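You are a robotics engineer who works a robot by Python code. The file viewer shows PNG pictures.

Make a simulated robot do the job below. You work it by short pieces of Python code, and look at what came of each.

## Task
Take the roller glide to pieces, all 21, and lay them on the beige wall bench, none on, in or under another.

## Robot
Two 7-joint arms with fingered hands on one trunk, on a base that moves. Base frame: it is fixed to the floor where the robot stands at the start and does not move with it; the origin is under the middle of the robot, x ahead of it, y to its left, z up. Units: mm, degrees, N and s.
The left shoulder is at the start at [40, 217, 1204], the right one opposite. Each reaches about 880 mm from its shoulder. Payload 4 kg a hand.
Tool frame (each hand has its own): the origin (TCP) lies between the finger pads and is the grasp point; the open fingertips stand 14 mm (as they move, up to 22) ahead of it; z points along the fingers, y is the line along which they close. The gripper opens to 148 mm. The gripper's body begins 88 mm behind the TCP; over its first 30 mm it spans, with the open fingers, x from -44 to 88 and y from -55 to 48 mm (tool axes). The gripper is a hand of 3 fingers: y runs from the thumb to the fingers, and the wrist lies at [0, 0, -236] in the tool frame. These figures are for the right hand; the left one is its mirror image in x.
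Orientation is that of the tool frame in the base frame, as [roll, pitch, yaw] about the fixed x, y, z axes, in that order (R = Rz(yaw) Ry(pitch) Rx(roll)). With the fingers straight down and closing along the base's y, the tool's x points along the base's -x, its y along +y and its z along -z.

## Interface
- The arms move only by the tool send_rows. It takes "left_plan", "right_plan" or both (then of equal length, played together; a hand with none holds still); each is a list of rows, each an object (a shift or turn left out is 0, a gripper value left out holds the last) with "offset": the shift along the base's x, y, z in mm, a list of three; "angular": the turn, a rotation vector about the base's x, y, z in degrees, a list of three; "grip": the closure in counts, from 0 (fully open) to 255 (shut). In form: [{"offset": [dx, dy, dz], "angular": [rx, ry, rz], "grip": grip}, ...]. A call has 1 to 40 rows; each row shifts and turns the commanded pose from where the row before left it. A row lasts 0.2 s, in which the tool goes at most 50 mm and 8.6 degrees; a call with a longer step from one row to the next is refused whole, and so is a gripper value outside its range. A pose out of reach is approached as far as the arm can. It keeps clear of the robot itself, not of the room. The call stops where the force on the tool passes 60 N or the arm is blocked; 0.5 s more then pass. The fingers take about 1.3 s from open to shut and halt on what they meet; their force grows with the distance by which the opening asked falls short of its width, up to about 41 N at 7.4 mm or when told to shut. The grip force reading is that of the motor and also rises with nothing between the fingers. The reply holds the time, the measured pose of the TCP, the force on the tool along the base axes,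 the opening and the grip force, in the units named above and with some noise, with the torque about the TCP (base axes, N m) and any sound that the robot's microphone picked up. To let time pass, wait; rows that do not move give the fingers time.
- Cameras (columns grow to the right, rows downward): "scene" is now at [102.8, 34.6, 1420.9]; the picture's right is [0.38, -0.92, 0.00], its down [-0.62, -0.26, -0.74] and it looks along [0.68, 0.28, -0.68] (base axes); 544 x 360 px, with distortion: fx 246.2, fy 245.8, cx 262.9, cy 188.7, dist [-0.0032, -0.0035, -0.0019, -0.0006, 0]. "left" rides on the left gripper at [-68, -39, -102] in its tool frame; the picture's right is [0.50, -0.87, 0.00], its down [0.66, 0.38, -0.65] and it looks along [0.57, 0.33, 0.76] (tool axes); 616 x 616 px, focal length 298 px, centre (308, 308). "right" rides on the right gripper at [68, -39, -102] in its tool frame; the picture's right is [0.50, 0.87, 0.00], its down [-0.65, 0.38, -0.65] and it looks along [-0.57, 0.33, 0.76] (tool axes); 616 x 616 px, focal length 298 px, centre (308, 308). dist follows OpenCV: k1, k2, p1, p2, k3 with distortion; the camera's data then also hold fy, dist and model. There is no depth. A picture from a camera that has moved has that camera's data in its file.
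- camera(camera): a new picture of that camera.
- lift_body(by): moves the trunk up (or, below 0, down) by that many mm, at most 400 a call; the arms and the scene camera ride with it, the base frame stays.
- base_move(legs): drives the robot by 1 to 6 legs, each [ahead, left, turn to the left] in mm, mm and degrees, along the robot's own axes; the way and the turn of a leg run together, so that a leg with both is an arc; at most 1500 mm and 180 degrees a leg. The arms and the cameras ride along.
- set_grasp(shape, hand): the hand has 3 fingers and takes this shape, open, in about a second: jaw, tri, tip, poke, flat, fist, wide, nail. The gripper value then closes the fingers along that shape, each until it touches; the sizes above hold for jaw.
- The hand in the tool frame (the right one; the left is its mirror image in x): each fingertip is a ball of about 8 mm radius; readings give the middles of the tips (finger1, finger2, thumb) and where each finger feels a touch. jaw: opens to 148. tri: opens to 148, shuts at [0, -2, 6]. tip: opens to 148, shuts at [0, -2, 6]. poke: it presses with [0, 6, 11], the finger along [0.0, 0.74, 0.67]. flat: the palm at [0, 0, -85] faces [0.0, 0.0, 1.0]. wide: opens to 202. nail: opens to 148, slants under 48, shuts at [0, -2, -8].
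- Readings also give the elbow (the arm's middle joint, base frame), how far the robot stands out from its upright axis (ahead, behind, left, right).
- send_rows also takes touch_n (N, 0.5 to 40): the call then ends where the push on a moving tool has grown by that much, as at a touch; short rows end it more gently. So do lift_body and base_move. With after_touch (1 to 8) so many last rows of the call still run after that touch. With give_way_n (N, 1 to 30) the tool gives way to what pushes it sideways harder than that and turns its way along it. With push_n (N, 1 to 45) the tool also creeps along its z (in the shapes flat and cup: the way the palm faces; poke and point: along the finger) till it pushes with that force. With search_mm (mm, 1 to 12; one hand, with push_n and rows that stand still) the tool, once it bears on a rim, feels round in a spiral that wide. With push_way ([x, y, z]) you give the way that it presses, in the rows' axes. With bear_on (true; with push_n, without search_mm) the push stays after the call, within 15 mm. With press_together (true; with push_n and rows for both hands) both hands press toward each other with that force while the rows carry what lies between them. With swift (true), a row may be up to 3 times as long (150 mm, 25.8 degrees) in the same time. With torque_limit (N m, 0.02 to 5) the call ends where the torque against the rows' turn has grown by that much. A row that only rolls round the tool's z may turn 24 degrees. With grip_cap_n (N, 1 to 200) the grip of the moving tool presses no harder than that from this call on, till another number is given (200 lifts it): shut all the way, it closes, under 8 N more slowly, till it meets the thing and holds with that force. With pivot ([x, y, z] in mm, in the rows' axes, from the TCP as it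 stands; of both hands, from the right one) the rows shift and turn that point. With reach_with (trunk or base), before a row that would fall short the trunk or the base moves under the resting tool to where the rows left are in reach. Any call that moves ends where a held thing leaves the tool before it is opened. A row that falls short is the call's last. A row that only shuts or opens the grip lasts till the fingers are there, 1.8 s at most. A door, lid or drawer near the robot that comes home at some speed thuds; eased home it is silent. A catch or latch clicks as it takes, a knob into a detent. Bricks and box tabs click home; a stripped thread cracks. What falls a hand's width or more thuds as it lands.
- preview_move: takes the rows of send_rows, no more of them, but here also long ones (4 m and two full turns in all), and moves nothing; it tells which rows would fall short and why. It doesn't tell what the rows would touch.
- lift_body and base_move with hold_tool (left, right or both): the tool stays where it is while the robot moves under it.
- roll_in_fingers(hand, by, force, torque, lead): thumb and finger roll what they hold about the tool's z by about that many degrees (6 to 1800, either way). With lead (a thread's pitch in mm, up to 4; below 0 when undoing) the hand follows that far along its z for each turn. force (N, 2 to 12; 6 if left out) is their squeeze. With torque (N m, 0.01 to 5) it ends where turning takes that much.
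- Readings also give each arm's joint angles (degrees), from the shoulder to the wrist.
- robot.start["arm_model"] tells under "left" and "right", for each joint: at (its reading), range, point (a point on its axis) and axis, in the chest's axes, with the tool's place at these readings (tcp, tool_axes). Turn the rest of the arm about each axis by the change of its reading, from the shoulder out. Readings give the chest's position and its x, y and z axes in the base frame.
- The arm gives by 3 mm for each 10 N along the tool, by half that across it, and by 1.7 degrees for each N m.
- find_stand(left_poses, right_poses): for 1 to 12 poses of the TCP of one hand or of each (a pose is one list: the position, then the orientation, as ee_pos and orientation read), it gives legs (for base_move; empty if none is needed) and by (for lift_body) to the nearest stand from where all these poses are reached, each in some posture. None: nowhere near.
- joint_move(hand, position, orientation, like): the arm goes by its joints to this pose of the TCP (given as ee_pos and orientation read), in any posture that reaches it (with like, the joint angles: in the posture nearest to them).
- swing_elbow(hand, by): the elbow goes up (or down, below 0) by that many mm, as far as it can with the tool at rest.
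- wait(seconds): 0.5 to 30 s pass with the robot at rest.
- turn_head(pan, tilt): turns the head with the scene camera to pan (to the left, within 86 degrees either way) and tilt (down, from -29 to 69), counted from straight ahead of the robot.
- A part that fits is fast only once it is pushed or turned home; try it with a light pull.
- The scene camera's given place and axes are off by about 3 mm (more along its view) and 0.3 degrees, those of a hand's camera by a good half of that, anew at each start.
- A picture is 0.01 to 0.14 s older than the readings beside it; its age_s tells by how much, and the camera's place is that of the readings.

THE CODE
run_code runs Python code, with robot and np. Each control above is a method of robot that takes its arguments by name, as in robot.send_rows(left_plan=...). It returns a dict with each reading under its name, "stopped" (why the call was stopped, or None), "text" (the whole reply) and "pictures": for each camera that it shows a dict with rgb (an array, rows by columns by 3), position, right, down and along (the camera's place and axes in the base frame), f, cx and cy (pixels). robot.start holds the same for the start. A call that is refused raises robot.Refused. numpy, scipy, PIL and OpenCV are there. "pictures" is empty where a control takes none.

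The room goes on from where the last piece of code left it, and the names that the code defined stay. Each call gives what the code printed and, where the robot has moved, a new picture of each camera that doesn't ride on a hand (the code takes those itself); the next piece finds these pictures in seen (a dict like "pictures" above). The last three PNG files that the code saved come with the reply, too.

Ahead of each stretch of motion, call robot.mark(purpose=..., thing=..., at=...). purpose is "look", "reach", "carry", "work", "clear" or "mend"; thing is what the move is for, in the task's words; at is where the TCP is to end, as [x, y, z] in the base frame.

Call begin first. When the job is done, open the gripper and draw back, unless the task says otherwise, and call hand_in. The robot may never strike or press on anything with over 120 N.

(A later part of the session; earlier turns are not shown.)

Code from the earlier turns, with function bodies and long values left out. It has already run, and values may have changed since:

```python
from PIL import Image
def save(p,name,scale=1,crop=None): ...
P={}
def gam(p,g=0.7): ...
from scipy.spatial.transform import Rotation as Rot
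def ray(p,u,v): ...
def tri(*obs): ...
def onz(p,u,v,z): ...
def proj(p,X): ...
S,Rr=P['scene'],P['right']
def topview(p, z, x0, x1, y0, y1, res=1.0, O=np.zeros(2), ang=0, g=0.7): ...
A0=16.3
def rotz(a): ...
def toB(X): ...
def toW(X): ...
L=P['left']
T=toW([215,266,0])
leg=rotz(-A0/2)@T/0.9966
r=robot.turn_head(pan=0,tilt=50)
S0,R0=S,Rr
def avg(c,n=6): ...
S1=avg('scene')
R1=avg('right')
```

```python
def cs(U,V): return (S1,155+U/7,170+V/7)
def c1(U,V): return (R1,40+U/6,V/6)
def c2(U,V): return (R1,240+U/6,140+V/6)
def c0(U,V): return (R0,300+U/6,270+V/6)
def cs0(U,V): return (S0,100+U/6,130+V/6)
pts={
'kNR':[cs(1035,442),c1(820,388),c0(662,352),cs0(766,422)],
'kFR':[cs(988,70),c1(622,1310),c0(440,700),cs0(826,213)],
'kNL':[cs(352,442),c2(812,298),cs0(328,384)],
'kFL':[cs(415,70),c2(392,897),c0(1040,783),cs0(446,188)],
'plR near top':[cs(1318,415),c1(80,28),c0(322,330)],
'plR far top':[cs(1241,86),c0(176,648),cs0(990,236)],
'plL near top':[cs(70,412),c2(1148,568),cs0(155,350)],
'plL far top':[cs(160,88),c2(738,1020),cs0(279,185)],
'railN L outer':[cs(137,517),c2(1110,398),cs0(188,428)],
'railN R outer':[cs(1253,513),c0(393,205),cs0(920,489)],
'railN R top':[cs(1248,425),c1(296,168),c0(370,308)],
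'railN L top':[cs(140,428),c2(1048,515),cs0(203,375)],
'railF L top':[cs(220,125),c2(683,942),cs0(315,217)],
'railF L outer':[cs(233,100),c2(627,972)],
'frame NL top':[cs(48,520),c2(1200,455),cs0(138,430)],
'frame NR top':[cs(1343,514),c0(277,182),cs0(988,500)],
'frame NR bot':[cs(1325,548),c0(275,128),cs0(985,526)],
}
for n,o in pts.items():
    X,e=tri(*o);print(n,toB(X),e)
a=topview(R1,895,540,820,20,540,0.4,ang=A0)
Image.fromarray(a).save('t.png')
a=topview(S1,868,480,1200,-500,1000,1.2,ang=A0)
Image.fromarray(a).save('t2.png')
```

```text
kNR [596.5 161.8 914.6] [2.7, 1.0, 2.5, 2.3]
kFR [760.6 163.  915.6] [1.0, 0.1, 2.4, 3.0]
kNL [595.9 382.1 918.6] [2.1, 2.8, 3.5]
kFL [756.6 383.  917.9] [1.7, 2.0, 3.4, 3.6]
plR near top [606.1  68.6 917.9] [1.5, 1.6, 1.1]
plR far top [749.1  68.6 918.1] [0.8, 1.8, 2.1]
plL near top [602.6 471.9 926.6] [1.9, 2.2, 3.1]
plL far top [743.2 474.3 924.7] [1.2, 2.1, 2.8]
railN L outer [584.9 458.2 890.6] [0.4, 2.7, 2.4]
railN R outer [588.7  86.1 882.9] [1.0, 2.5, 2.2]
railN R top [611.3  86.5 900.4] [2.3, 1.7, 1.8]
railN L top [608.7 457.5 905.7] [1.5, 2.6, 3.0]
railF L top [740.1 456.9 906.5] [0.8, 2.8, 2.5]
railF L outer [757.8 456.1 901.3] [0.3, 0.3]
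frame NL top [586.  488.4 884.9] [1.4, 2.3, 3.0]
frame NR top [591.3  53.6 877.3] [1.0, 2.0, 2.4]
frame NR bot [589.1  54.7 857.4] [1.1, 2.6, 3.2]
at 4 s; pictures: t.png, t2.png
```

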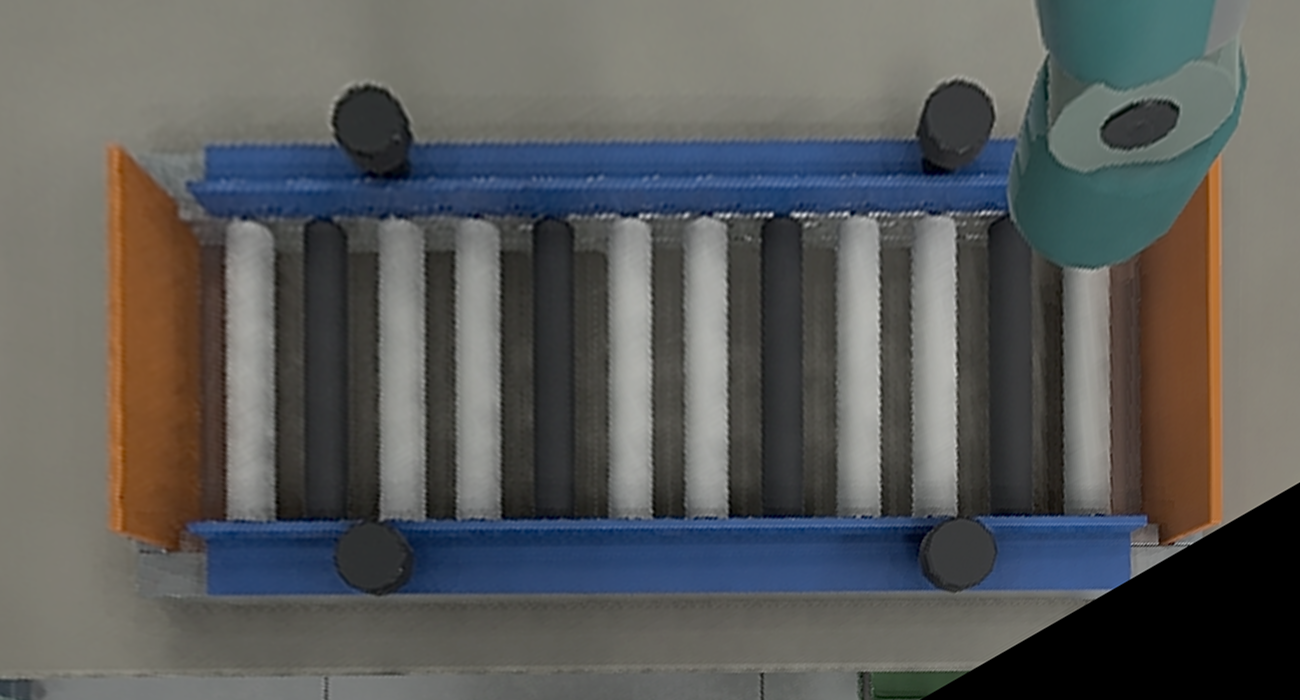

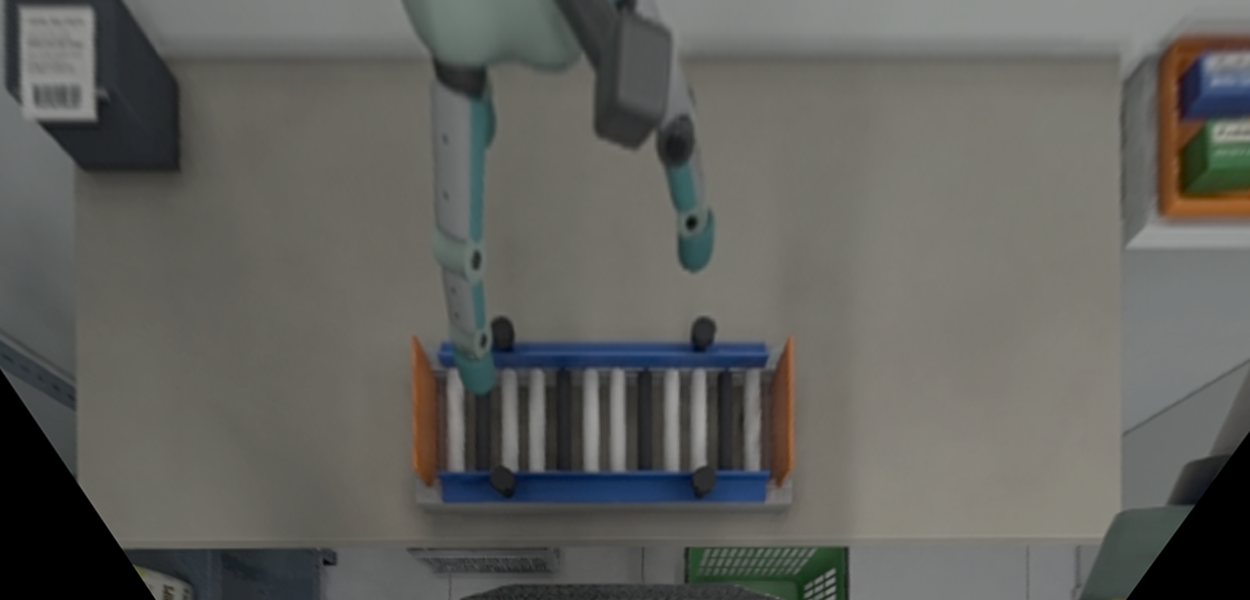

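```python
from scipy.spatial.transform import Slerp
ST={}
def upd(r):
    ST.update({k:v for k,v in r.items() if k!='pictures'}); return r
upd(robot.camera(camera='scene'))
print([k for k in ST])
RB=rotz(A0)
def pos(h): return RB.T@np.array(ST[h+'_ee_pos'],float)
def ori(h): return RB.T@Rot.from_euler('xyz',ST[h+'_orientation'],degrees=True).as_matrix()
DOWN=np.diag([-1.,1,-1])
def O(yaw=0,rx=0,ry=0):
    # tool down, yaw about z, then leaned about bench x / y
    return Rot.from_euler('y',ry,degrees=True).as_matrix()@Rot.from_euler('x',rx,degrees=True).as_matrix()@rotz(yaw)@DOWN
def show(h):
    R=ori(h); rv=Rot.from_matrix(R@DOWN.T).as_euler('zxy',degrees=True)
    print(h,'pos',pos(h).round(1),'yaw,rx,ry',rv.round(1),'F',(RB.T@np.array(ST[h+'_contact_force'])).round(1),'M',(RB.T@np.array(ST[h+'_moment'])).round(2),'gap',ST[h+'_finger_gap'],'gf',ST[h+'_gripper_force'],'stopped',ST.get('stopped'),'t',ST['clock'])
    print('   tips',ST[h+'_fingertips'],'q',ST[h+'_joint angles'],'elbow',toB(ST[h+'_elbow']))
    ex=[l for l in ST['text'].split('\n') if any(w in l.lower() for w in ['touch','sound','short','stop','roll','heard','left the'])]
    if ex: print('   ',ex)
def dense(pts,rad):
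    pts=[np.array(p,float) for p in pts]; out=[pts[0]]
    for i in range(1,len(pts)-1):
        a,b,c=pts[i-1],pts[i],pts[i+1]
        la,lc=np.linalg.norm(b-a),np.linalg.norm(c-b)
        ra=min(rad,la*(0.5 if i>1 else 0.6));rc=min(rad,lc*(0.5 if i<len(pts)-2 else 0.6))
        p0=b+(a-b)/max(la,1e-6)*ra;p1=b+(c-b)/max(lc,1e-6)*rc
        for t in np.linspace(0,1,15): out.append((1-t)**2*p0+2*t*(1-t)*b+t*t*p1)
    out.append(pts[-1]); return np.array(out)
def path(h,pts,R=None,grip=None,g0=None,v=42,w=7.5,rad=40,rspan=(0,1),gspan=(0,1),n=None,p0=None,R0=None,ramp=2.5):
    p0=pos(h) if p0 is None else np.array(p0,float); R0=ori(h) if R0 is None else R0
    D=dense([p0]+list(pts),rad); s=np.r_[0,np.cumsum(np.linalg.norm(np.diff(D,axis=0),axis=1))]; Lp=max(s[-1],1e-6)
    rv=np.zeros(3) if R is None else (Rot.from_matrix(R@R0.T).as_rotvec(degrees=True) if np.shape(R)==(3,3) else np.array(R,float))
    def prof(N):
        k=np.arange(N)+0.5; u=np.minimum(1,np.minimum(k,N-k)/ramp+0.1); return np.r_[0,np.cumsum(u)]/u.sum()
    sp=lambda f,span: np.clip((f-span[0])/(span[1]-span[0]),0,1)
    N=n or 1
    while True:
        f=prof(N); fr=sp(f,rspan)
        if np.diff(f).max()*Lp<=v and np.diff(fr).max()*np.linalg.norm(rv)<=w: break
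        N+=1
    X=np.stack([np.interp(f*Lp,s,D[:,i]) for i in range(3)],1); rows=[]
    if g0 is None: g0=GR[h]
    for i in range(N):
        row={'offset':[float(x) for x in RB@(X[i+1]-X[i])],'angular':[float(x) for x in RB@rv*(fr[i+1]-fr[i])]}
        if grip is not None: row['grip']=int(round(g0+(grip-g0)*sp(f[i+1],gspan)))
        rows.append(row)
    return rows
GR={'left':0,'right':0}
def send(h,rows,**kw):
    r=upd(robot.send_rows(**{h+'_plan':rows},**kw))
    for x in rows:
        if 'grip' in x: GR[h]=x['grip']
    return r
def prev(h,rows):
    r=robot.preview_move(**{h+'_plan':rows}); print(r['text'])
def mark(purpose,thing,at): robot.mark(purpose=purpose,thing=thing,at=[float(x) for x in toW(at)])
def cam(c): return robot.camera(camera=c)['pictures'][c]
show('right');show('left')
rows=path('right',[[597,162,1040],[597,162,965]],R=O(0),grip=150,rad=60)
prev('right',rows)
```

```text
['stopped', 'text', 'taken']
Traceback (most recent call last):
  File "code9", line 59, in <module>
    show('right');show('left')
    ~~~~^^^^^^^^^
  File "code9", line 16, in show
    R=ori(h); rv=Rot.from_matrix(R@DOWN.T).as_euler('zxy',degrees=True)
  File "code9", line 10, in ori
    def ori(h): return RB.T@Rot.from_euler('xyz',ST[h+'_orientation'],degrees=True).as_matrix()
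                                                 ~~^^^^^^^^^^^^^^^^^^
KeyError: 'right_orientation'
at 4 s; pictures: none, as the robot has not moved
```

```python
mark('reach','near right knob of the roller glide',[597,162,920])
upd(robot.set_grasp(shape='tip',hand='right'))
print(ST['text'])
show('right');show('left')
rows=path('right',[[597,162,1040],[597,162,965]],R=O(0),grip=150,rad=60)
prev('right',rows)
```

```text
clock: 4.9
left_ee_pos: [131.2, 915.9, 1113.3]
left_orientation: [-180.0, -0.2, -163.9]
left_contact_force: [0.0, 0.1, -0.2]
left_moment: [-0.03, -0.02, 0.04]
left_finger_gap: 147.7
left_gripper_force: 0.0
left_shape: jaw
left_fingertips: [[-71.5, 40.5, 5.9], [70.6, 40.2, 5.7], [-0.2, -82.8, 6.5]]
left_joint angles: [103.1, 24.4, 67.2, 111.9, 27.5, 126.4, 84.9]
left_elbow: [363.3, 778.8, 1293.3]
right_ee_pos: [489.7, 454.2, 1155.1]
right_orientation: [-180.0, 0.1, -163.9]
right_contact_force: [0.5, 0.5, 0.8]
right_moment: [-0.01, -0.02, 0.0]
right_finger_gap: 148.0
right_gripper_force: 0.1
right_shape: tip
right_fingertips: [[70.7, 41.5, 5.9], [-70.1, 40.4, 5.6], [0.0, -82.3, 5.3]]
right_joint angles: [113.6, 7.2, -82.8, 99.8, -104.7, 117.5, 145.8]
right_elbow: [563.5, 184.1, 1353.0]
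trunk travel left (down, up): [-375.0, 131.0]
robot x, y, heading: [134.9, 304.3, 16.0]
stands out: [464.0, 276.0, 645.0, 287.0]
chest position: [141.3, 308.8, 1203.6]
chest axes: [[0.9606, 0.278, -0.004], [-0.278, 0.9606, -0.0019], [0.0033, 0.0029, 1.0]]
head pan, tilt: [-0.1, 50.1]
right pos [ 597.5  298.5 1155.1] yaw,rx,ry [-0.2 -0.  -0.1] F [0.6 0.3 0.8] M [-0.02 -0.02  0.  ] gap 148.0 gf 0.1 stopped None t 4.9
   tips [[70.7, 41.5, 5.9], [-70.1, 40.4, 5.6], [0.0, -82.3, 5.3]] q [113.6, 7.2, -82.8, 99.8, -104.7, 117.5, 145.8] elbow [ 592.5   18.5 1353. ]
left pos [ 383.   842.3 1113.3] yaw,rx,ry [-0.2  0.   0.2] F [ 0.   0.1 -0.2] M [-0.03 -0.01  0.04] gap 147.7 gf 0.0 stopped None t 4.9
   tips [[-71.5, 40.5, 5.9], [70.6, 40.2, 5.7], [-0.2, -82.8, 6.5]] q [103.1, 24.4, 67.2, 111.9, 27.5, 126.4, 84.9] elbow [ 567.3  645.5 1293.3]
every row is in reach
right fingertips at the last pose, as now bent (base frame): [[448.0, 341.0, 960.0], [584.0, 381.0, 960.0], [550.0, 243.0, 960.0]]
at 5 s; pictures: scene
```

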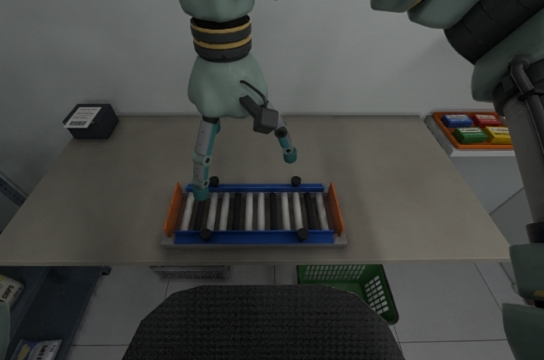

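```python
send('right',rows); show('right')
R2=avg('right',3); S2=avg('scene',4)
save(gam(R2),'r.png',2)
save(gam(S2),'s.png',4,(140,60,420,280))
```

```text
right pos [595.1 162.4 967.6] yaw,rx,ry [-0.2 -0.  -0.1] F [ 0.2 -0.2  0. ] M [-0.03  0.02  0.01] gap 58.9 gf 0.0 stopped None t 7.8
   tips [[33.2, 18.9, 6.4], [-33.4, 18.8, 6.4], [-0.7, -38.0, 6.0]] q [93.4, 29.5, -94.0, 125.5, -122.0, 104.5, 153.0] elbow [ 586.8 -116.7 1223.6]
at 8 s; pictures: scene, r.png, s.png
```

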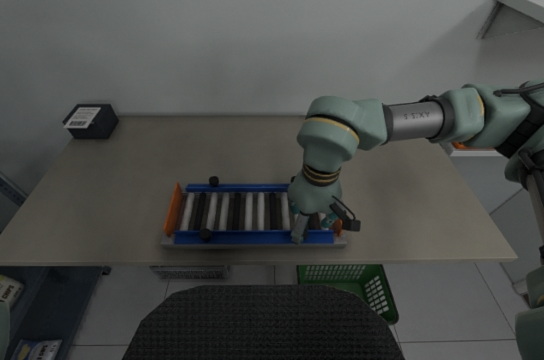

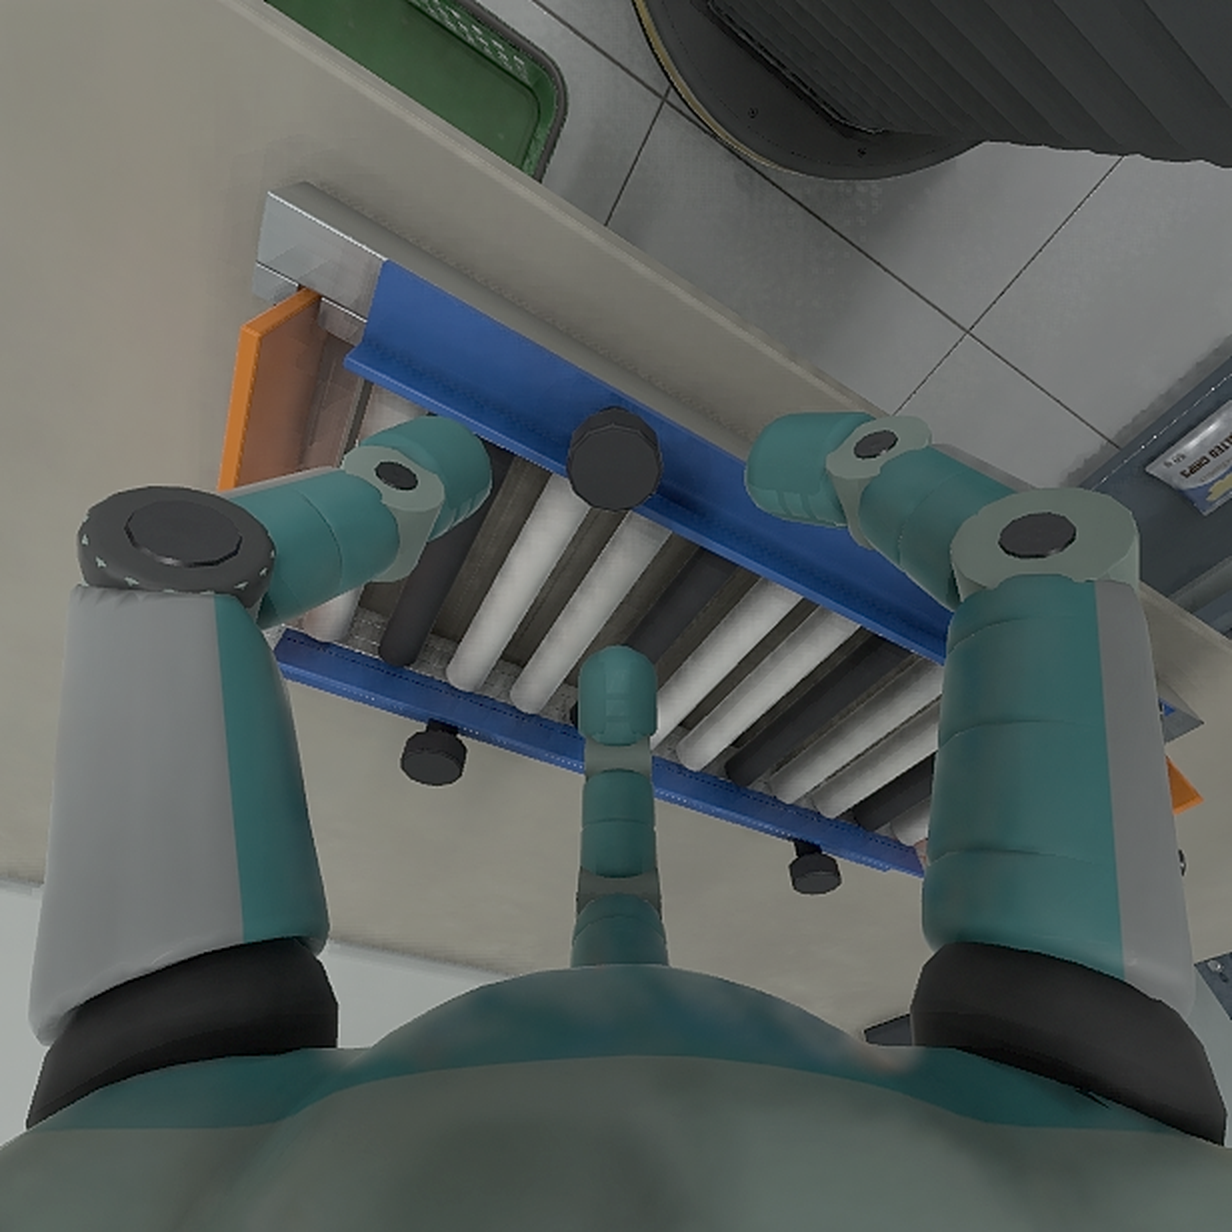

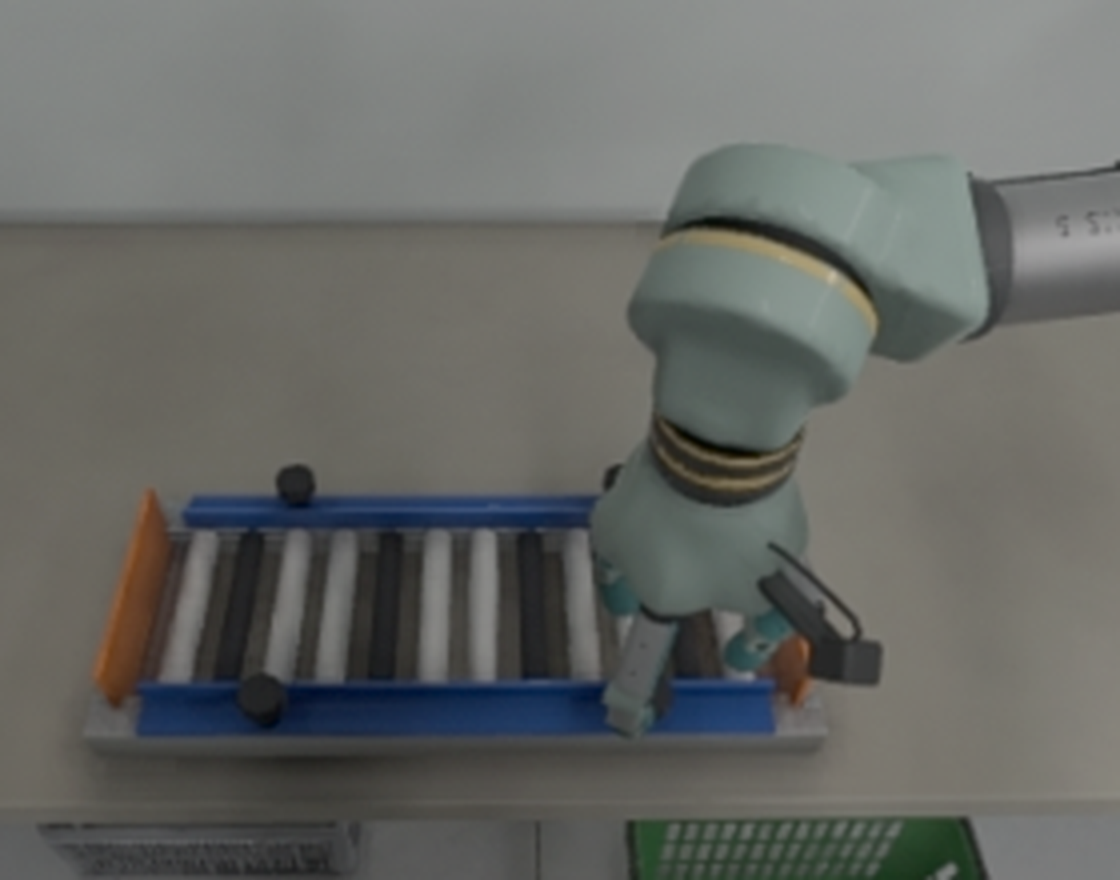

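```python
save(gam(R2,0.6),'r1.png',6,(100,80,340,270))
save(gam(R2,0.6),'r2.png',7,(130,290,330,410))
save(gam(R2,0.6),'r3.png',8,(340,350,490,460))
```

```text
at 8 s; pictures: r1.png, r2.png, r3.png
```

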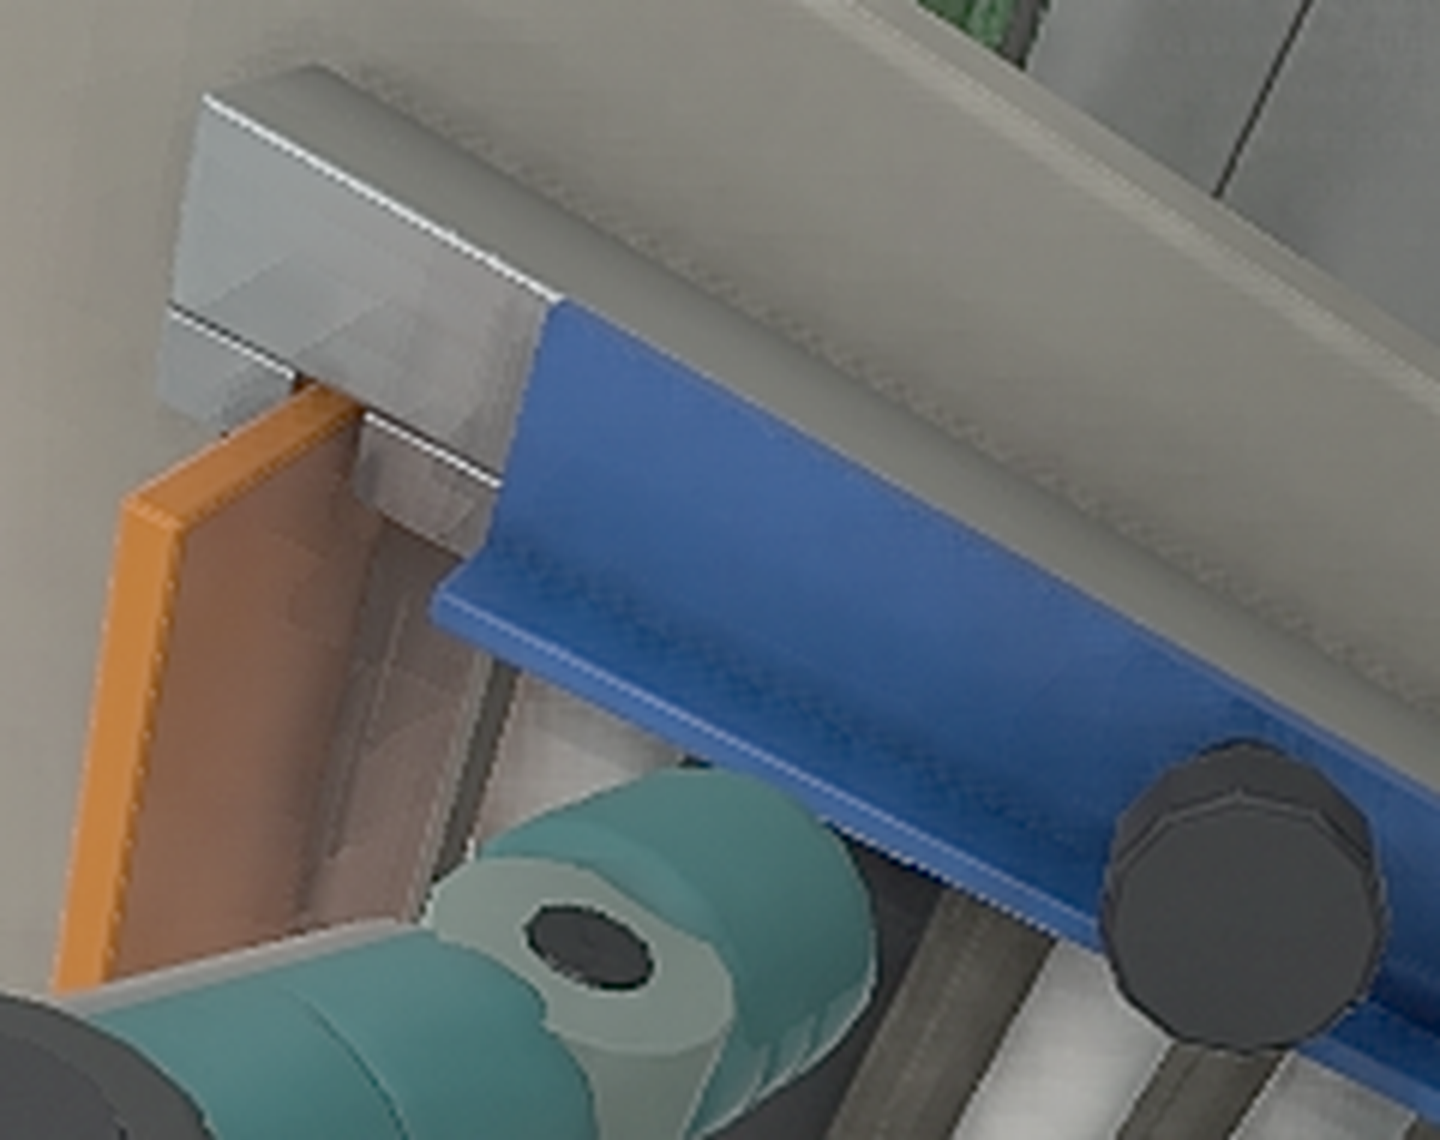

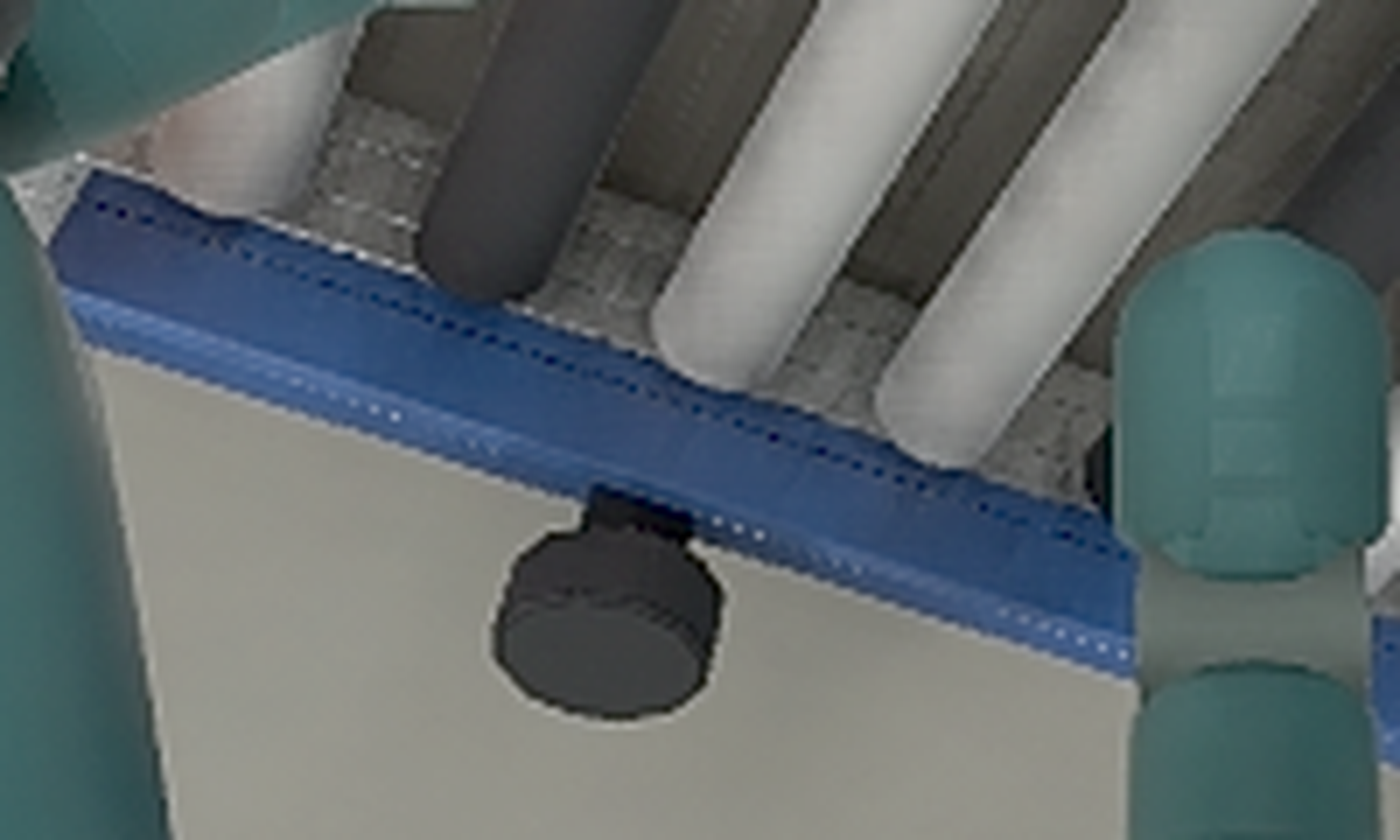

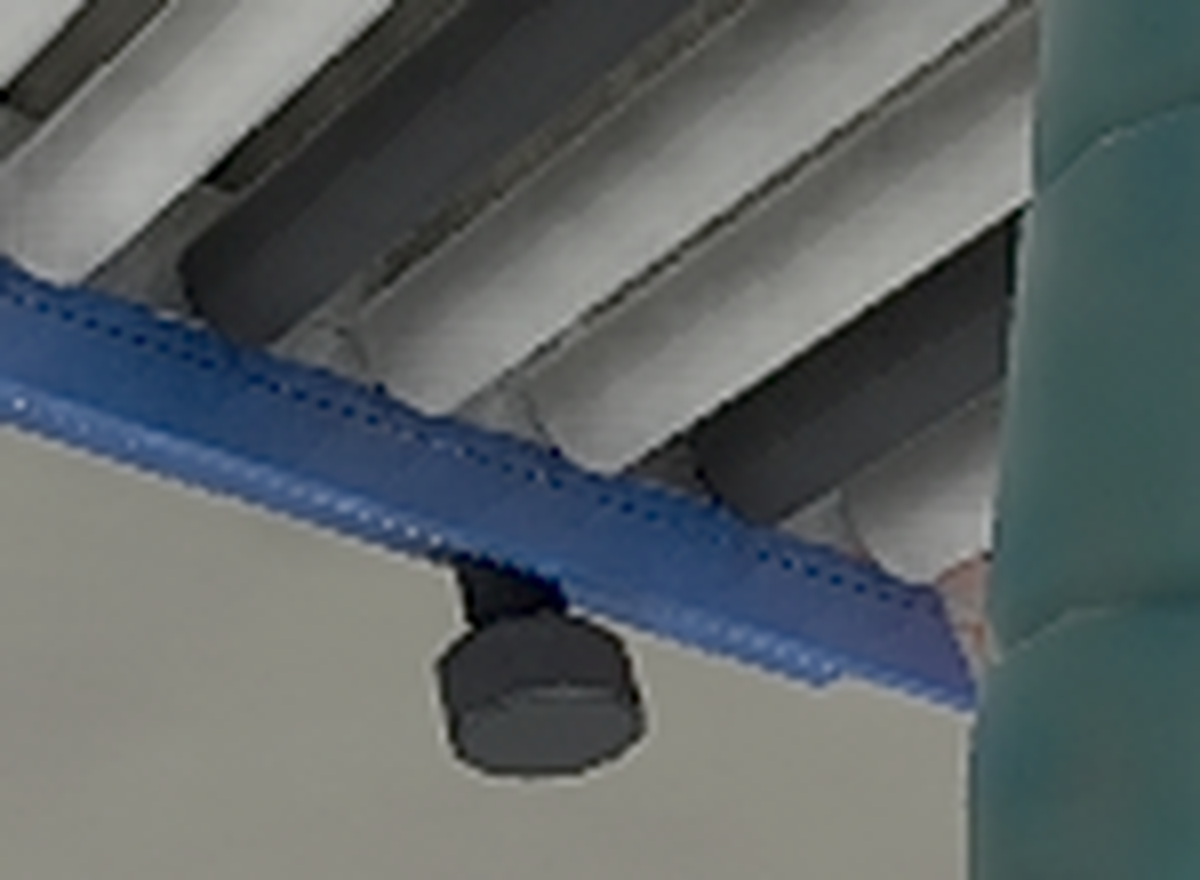

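```python
def d1(U,V): return (R2,100+U/6,80+V/6)
def d2(U,V): return (R2,130+U/7,290+V/7)
def d3(U,V): return (R2,340+U/8,350+V/8)
pts={
'kNR':[c1(820,388),d1(1243,924),cs(1035,442)],
'kFR':[c1(622,1310),d2(604,658),cs(988,70)],
'kFL':[c2(392,897),d3(546,732),cs(415,70)],
'plR near top out':[c1(66,20),d1(125,500)],
'plR near top in':[c1(100,35),d1(182,530)],
'railN R lip top in':[c1(295,185),d1(432,625)],
'railN R lip top out':[c1(297,165),d1(438,597)],
'railN R lip foot':[c1(348,155),d1(487,546)],
'railF L lip':[c2(683,942),d3(975,708)],
'slot':[c1(262,66),d1(366,413)],
}
for n,o in pts.items():
    X,e=tri(*o[:2]);print(n,toB(X),e)
    if len(o)>2: X,e=tri(*o);print('    3 views',toB(X),e)
zk=920
for u in [(1105,920),(1382,922),(1241,796),(1243,1052)]: print(toB(onz(*d1(*u),zk)))
for z in [880,885,890]: print(z,'frame corner top',toB(onz(*d1(207,97),z)),'rail corner',toB(onz(*d1(548,312),z)),toB(onz(*d1(566,297),z)))
for z in [855,860,865,870]: print(z,'frame corner bot',toB(onz(*d1(318,66),z)))
for z in [900,905,910]: print(z,'knob bot',toB(onz(*d1(1243,738),z)))
```

```text
kNR [594.4 162.6 916.9] [0.6, 0.6]
    3 views [594.8 163.1 918.8] [0.3, 1.7, 1.9]
kFR [759.5 164.1 915.7] [1.4, 1.4]
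    3 views [759.8 164.1 915.7] [1.2, 1.6, 0.5]
kFL [757.4 385.9 915. ] [0.2, 0.2]
    3 views [757.  384.4 916.8] [1.0, 1.6, 2.4]
plR near top out [605.1  68.  920.8] [1.1, 1.1]
plR near top in [604.   73.1 923.1] [1.0, 1.0]
railN R lip top in [611.6  87.3 903.8] [1.1, 1.1]
railN R lip top out [609.2  87.  903. ] [1.1, 1.1]
railN R lip foot [607.   88.  892.5] [0.6, 0.6]
railF L lip [743. 464. 899.] [0.4, 0.4]
slot [603.7  73.8 887.2] [1.1, 1.1]
[598.4 150.9 920. ]
[586.1 172.9 920. ]
[582.1 155.9 920. ]
[604.1 168.6 920. ]
880 frame corner top [587.2  55.2 880. ] rail corner [588.6  85.4 880. ] [586.7  86.5 880. ]
885 frame corner top [585.6  57.1 885. ] rail corner [587.   86.4 885. ] [585.1  87.5 885. ]
890 frame corner top [584.  59. 890.] rail corner [585.4  87.5 890. ] [583.5  88.6 890. ]
855 frame corner bot [587.1  55.  855. ]
860 frame corner bot [585.8  56.7 860. ]
865 frame corner bot [584.3  58.2 865. ]
870 frame corner bot [582.9  59.9 870. ]
900 knob bot [584.4 157.3 900. ]
905 knob bot [582.8 156.4 905. ]
910 knob bot [581.1 155.5 910. ]
at 8 s; pictures: none, as the robot has not moved
```

```python
rows=path('right',[[594.3,162.6,919]],R=O(0),grip=183,v=14,gspan=(0,0.6))
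send('right',rows,touch_n=4); show('right')
R3=avg('right',3)
save(gam(R3,0.6),'r.png',4,(160,140,460,400))
print(proj(R3,[toW([594.3,162.6,917])]))
```

```text
right pos [595.5 161.5 918.2] yaw,rx,ry [ 0.4 -0.3  0.1] F [0.2 0.5 0. ] M [-0.01 -0.01  0.02] gap 43.2 gf 0.1 stopped None t 10.4
   tips [[23.5, 14.3, 5.1], [-24.0, 13.4, 5.3], [-0.5, -28.8, 5.8]] q [87.9, 29.5, -97.6, 124.7, -127.8, 101.3, 153.8] elbow [ 588.7 -114.9 1187.3]
[[312.8180565  287.28658314]]
at 10 s; pictures: scene, r.png
```

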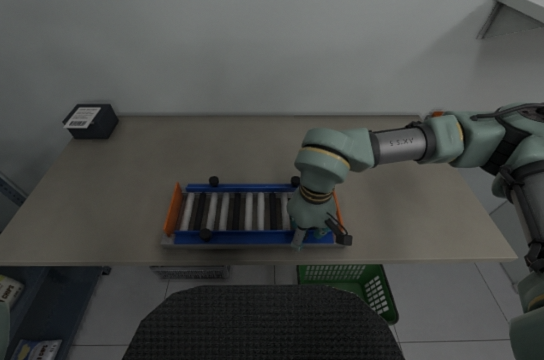

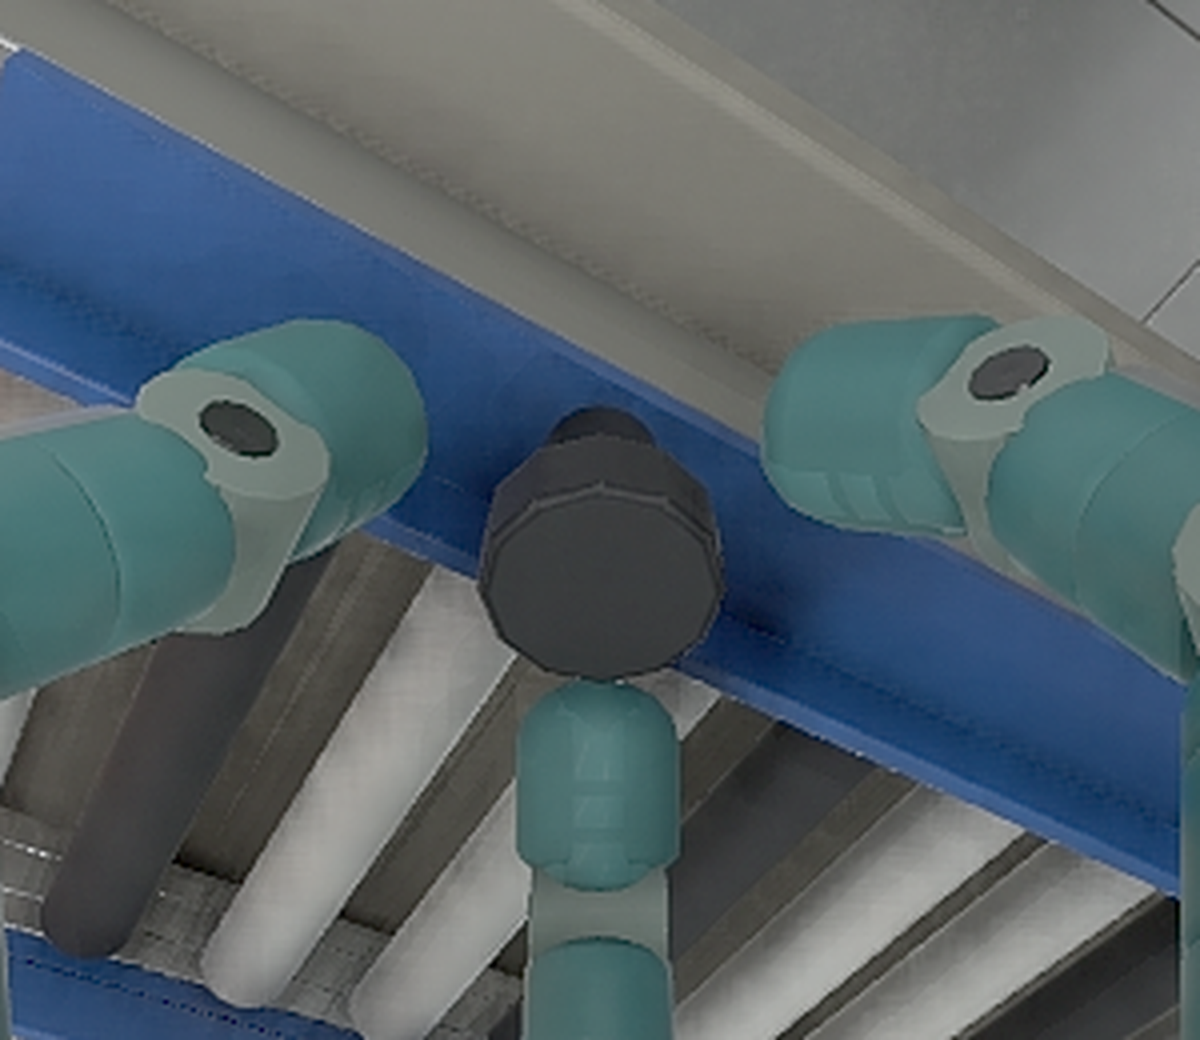

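```python
X,e=tri(c1(820,388),d1(1243,924),(R3,160+601/4,140+583/4));print(toB(X),e)
mark('work','near right knob',[594.3,162.6,922])
r=upd(robot.roll_in_fingers(hand='right',by=-720,lead=-1.25,force=6))
print(r['text'])
show('right')
R4=avg('right',3)
save(gam(R4,0.6),'r.png',4,(160,140,460,400))
```

```text
[594.9 162.3 915.8] [0.4, 0.9, 0.6]
clock: 61.5
left_ee_pos: [131.2, 915.9, 1113.3]
left_orientation: [-180.0, -0.2, -163.9]
left_contact_force: [0.1, 0.0, 0.5]
left_mean force: [-0.04, 0.03, 0.03]
left_moment: [0.02, -0.01, 0.01]
left_finger_gap: 147.7
left_gripper_force: 0.1
left_shape: jaw
left_fingertips: [[-71.5, 40.5, 5.9], [70.6, 40.2, 5.7], [-0.2, -82.8, 6.5]]
left_joint angles: [103.1, 24.5, 67.2, 111.7, 27.5, 126.4, 84.9]
left_elbow: [362.2, 778.9, 1286.4]
right_ee_pos: [528.8, 325.4, 921.2]
right_orientation: [-180.0, 0.6, 16.1]
right_contact_force: [-1.0, 0.3, 0.5]
right_mean force: [0.16, -0.03, -0.33]
right_moment: [0.0, -0.01, 0.0]
right_finger_gap: 30.9
right_gripper_force: 0.1
right_shape: tip
right_fingertips: [[20.3, 11.3, 6.2], [-19.7, 11.1, 5.9], [0.3, -24.0, 6.4]]
right_joint angles: [99.2, 26.6, -111.0, 123.5, -116.3, 84.7, -18.9]
right_elbow: [598.9, 70.2, 1246.0]
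trunk travel left (down, up): [-375.0, 131.0]
robot x, y, heading: [134.9, 304.3, 16.0]
stands out: [478.0, 276.0, 645.0, 424.0]
chest position: [142.2, 307.5, 1203.4]
chest axes: [[0.9606, 0.278, -0.004], [-0.278, 0.9606, -0.0012], [0.0035, 0.0023, 1.0]]
head pan, tilt: [-0.1, 50.1]
fingers rolled: -720.0
strokes: 5
right pos [598.9 163.9 921.2] yaw,rx,ry [179.8   0.    0.6] F [-0.9  0.6  0.5] M [-0.   -0.01  0.  ] gap 30.9 gf 0.1 stopped None t 61.5
   tips [[20.3, 11.3, 6.2], [-19.7, 11.1, 5.9], [0.3, -24.0, 6.4]] q [99.2, 26.6, -111.0, 123.5, -116.3, 84.7, -18.9] elbow [ 594.5 -100.7 1246. ]
    ['fingers rolled: -720.0']
at 62 s; pictures: scene, r.png
```

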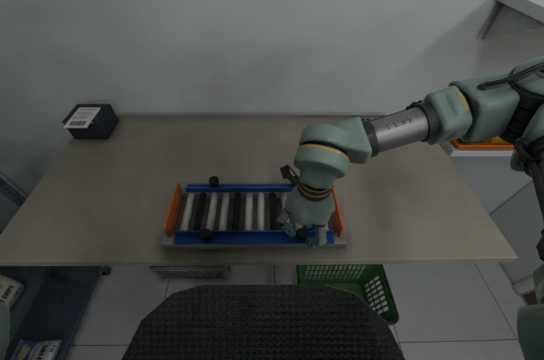

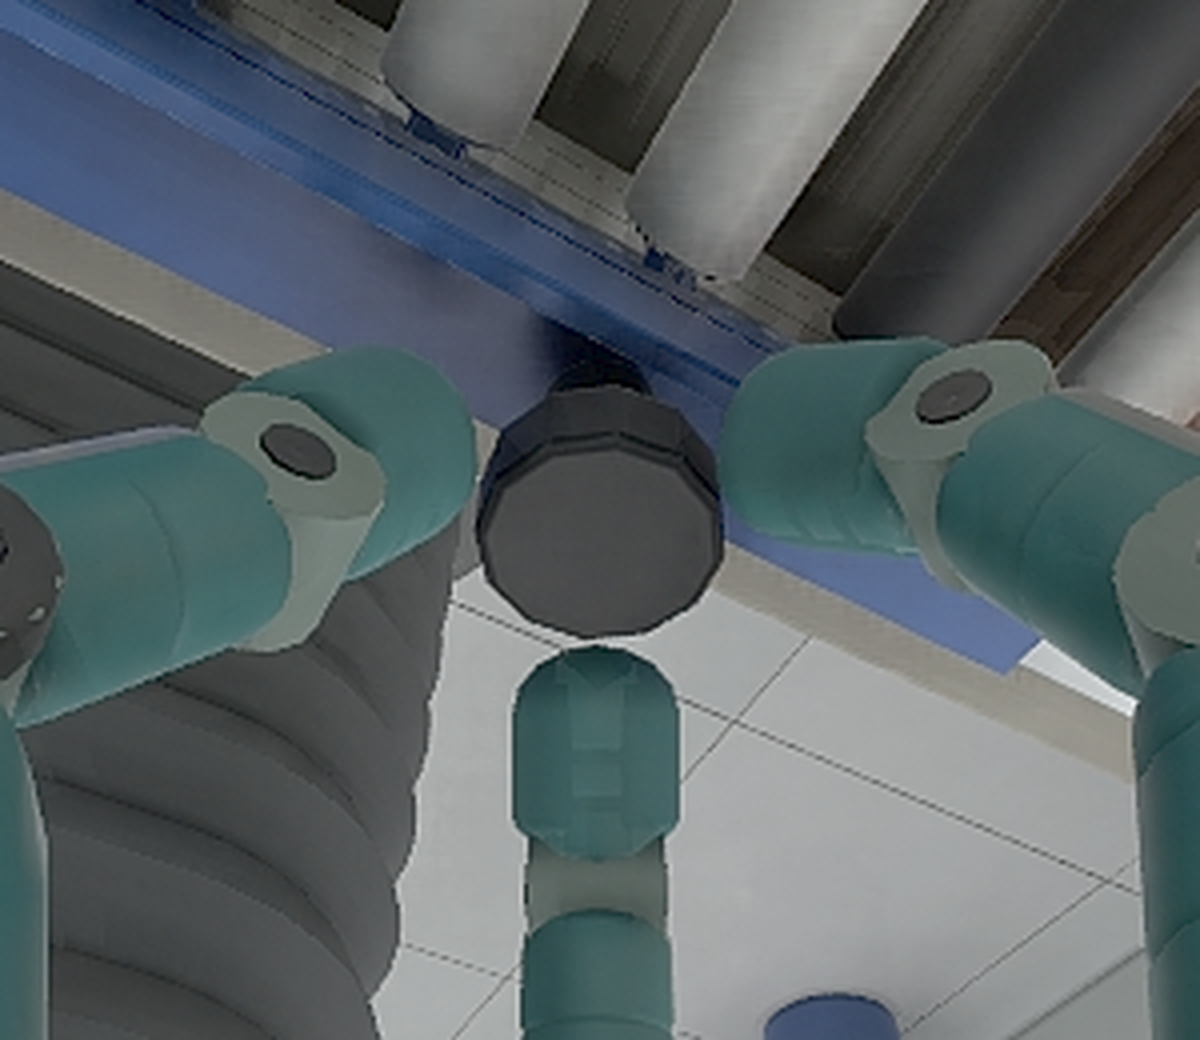

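```python
def e3(U,V): return (R3,160+U/4,140+V/4)
def e4(U,V): return (R4,160+U/4,140+V/4)
top3=[(603,484),(667,492),(709,528),(724,579),(710,631),(665,669),(603,681),(540,667),(496,627),(480,575),(497,523),(543,492)]
top4=[(613,433),(675,446),(713,487),(724,541),(705,591),(652,629),(588,639),(527,618),(486,573),(477,519),(502,471),(552,440)]
def circ(obs,z):
    Q=np.array([toB(onz(*o,z))[:2] for o in obs])
    A=np.c_[2*Q,np.ones(len(Q))];s=np.linalg.lstsq(A,(Q**2).sum(1),rcond=None)[0]
    return s[:2].round(1),round(float(np.sqrt(s[2]+s[0]**2+s[1]**2)),2)
for z in [914,916,918]: print(z,circ([e3(*u) for u in top3],z))
for z in [914,916,918,920,922]: print(z,circ([e4(*u) for u in top4],z))
S3=avg('scene',5)
a=topview(S1,886,540,820,20,540,0.45,ang=A0);b=topview(S3,886,540,820,20,540,0.45,ang=A0)
Image.fromarray(np.vstack([a,b])).save('t.png')
save(gam(R4,0.6),'r.png',2)
```

```text
914 (array([596.5, 162.9]), 13.93)
916 (array([595.2, 162.1]), 13.65)
918 (array([593.9, 161.3]), 13.4)
914 (array([601.5, 165.2]), 13.99)
916 (array([602.8, 165.9]), 13.76)
918 (array([604. , 166.6]), 13.48)
920 (array([605.2, 167.3]), 13.22)
922 (array([606.4, 168. ]), 12.98)
at 62 s; pictures: t.png, r.png
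```

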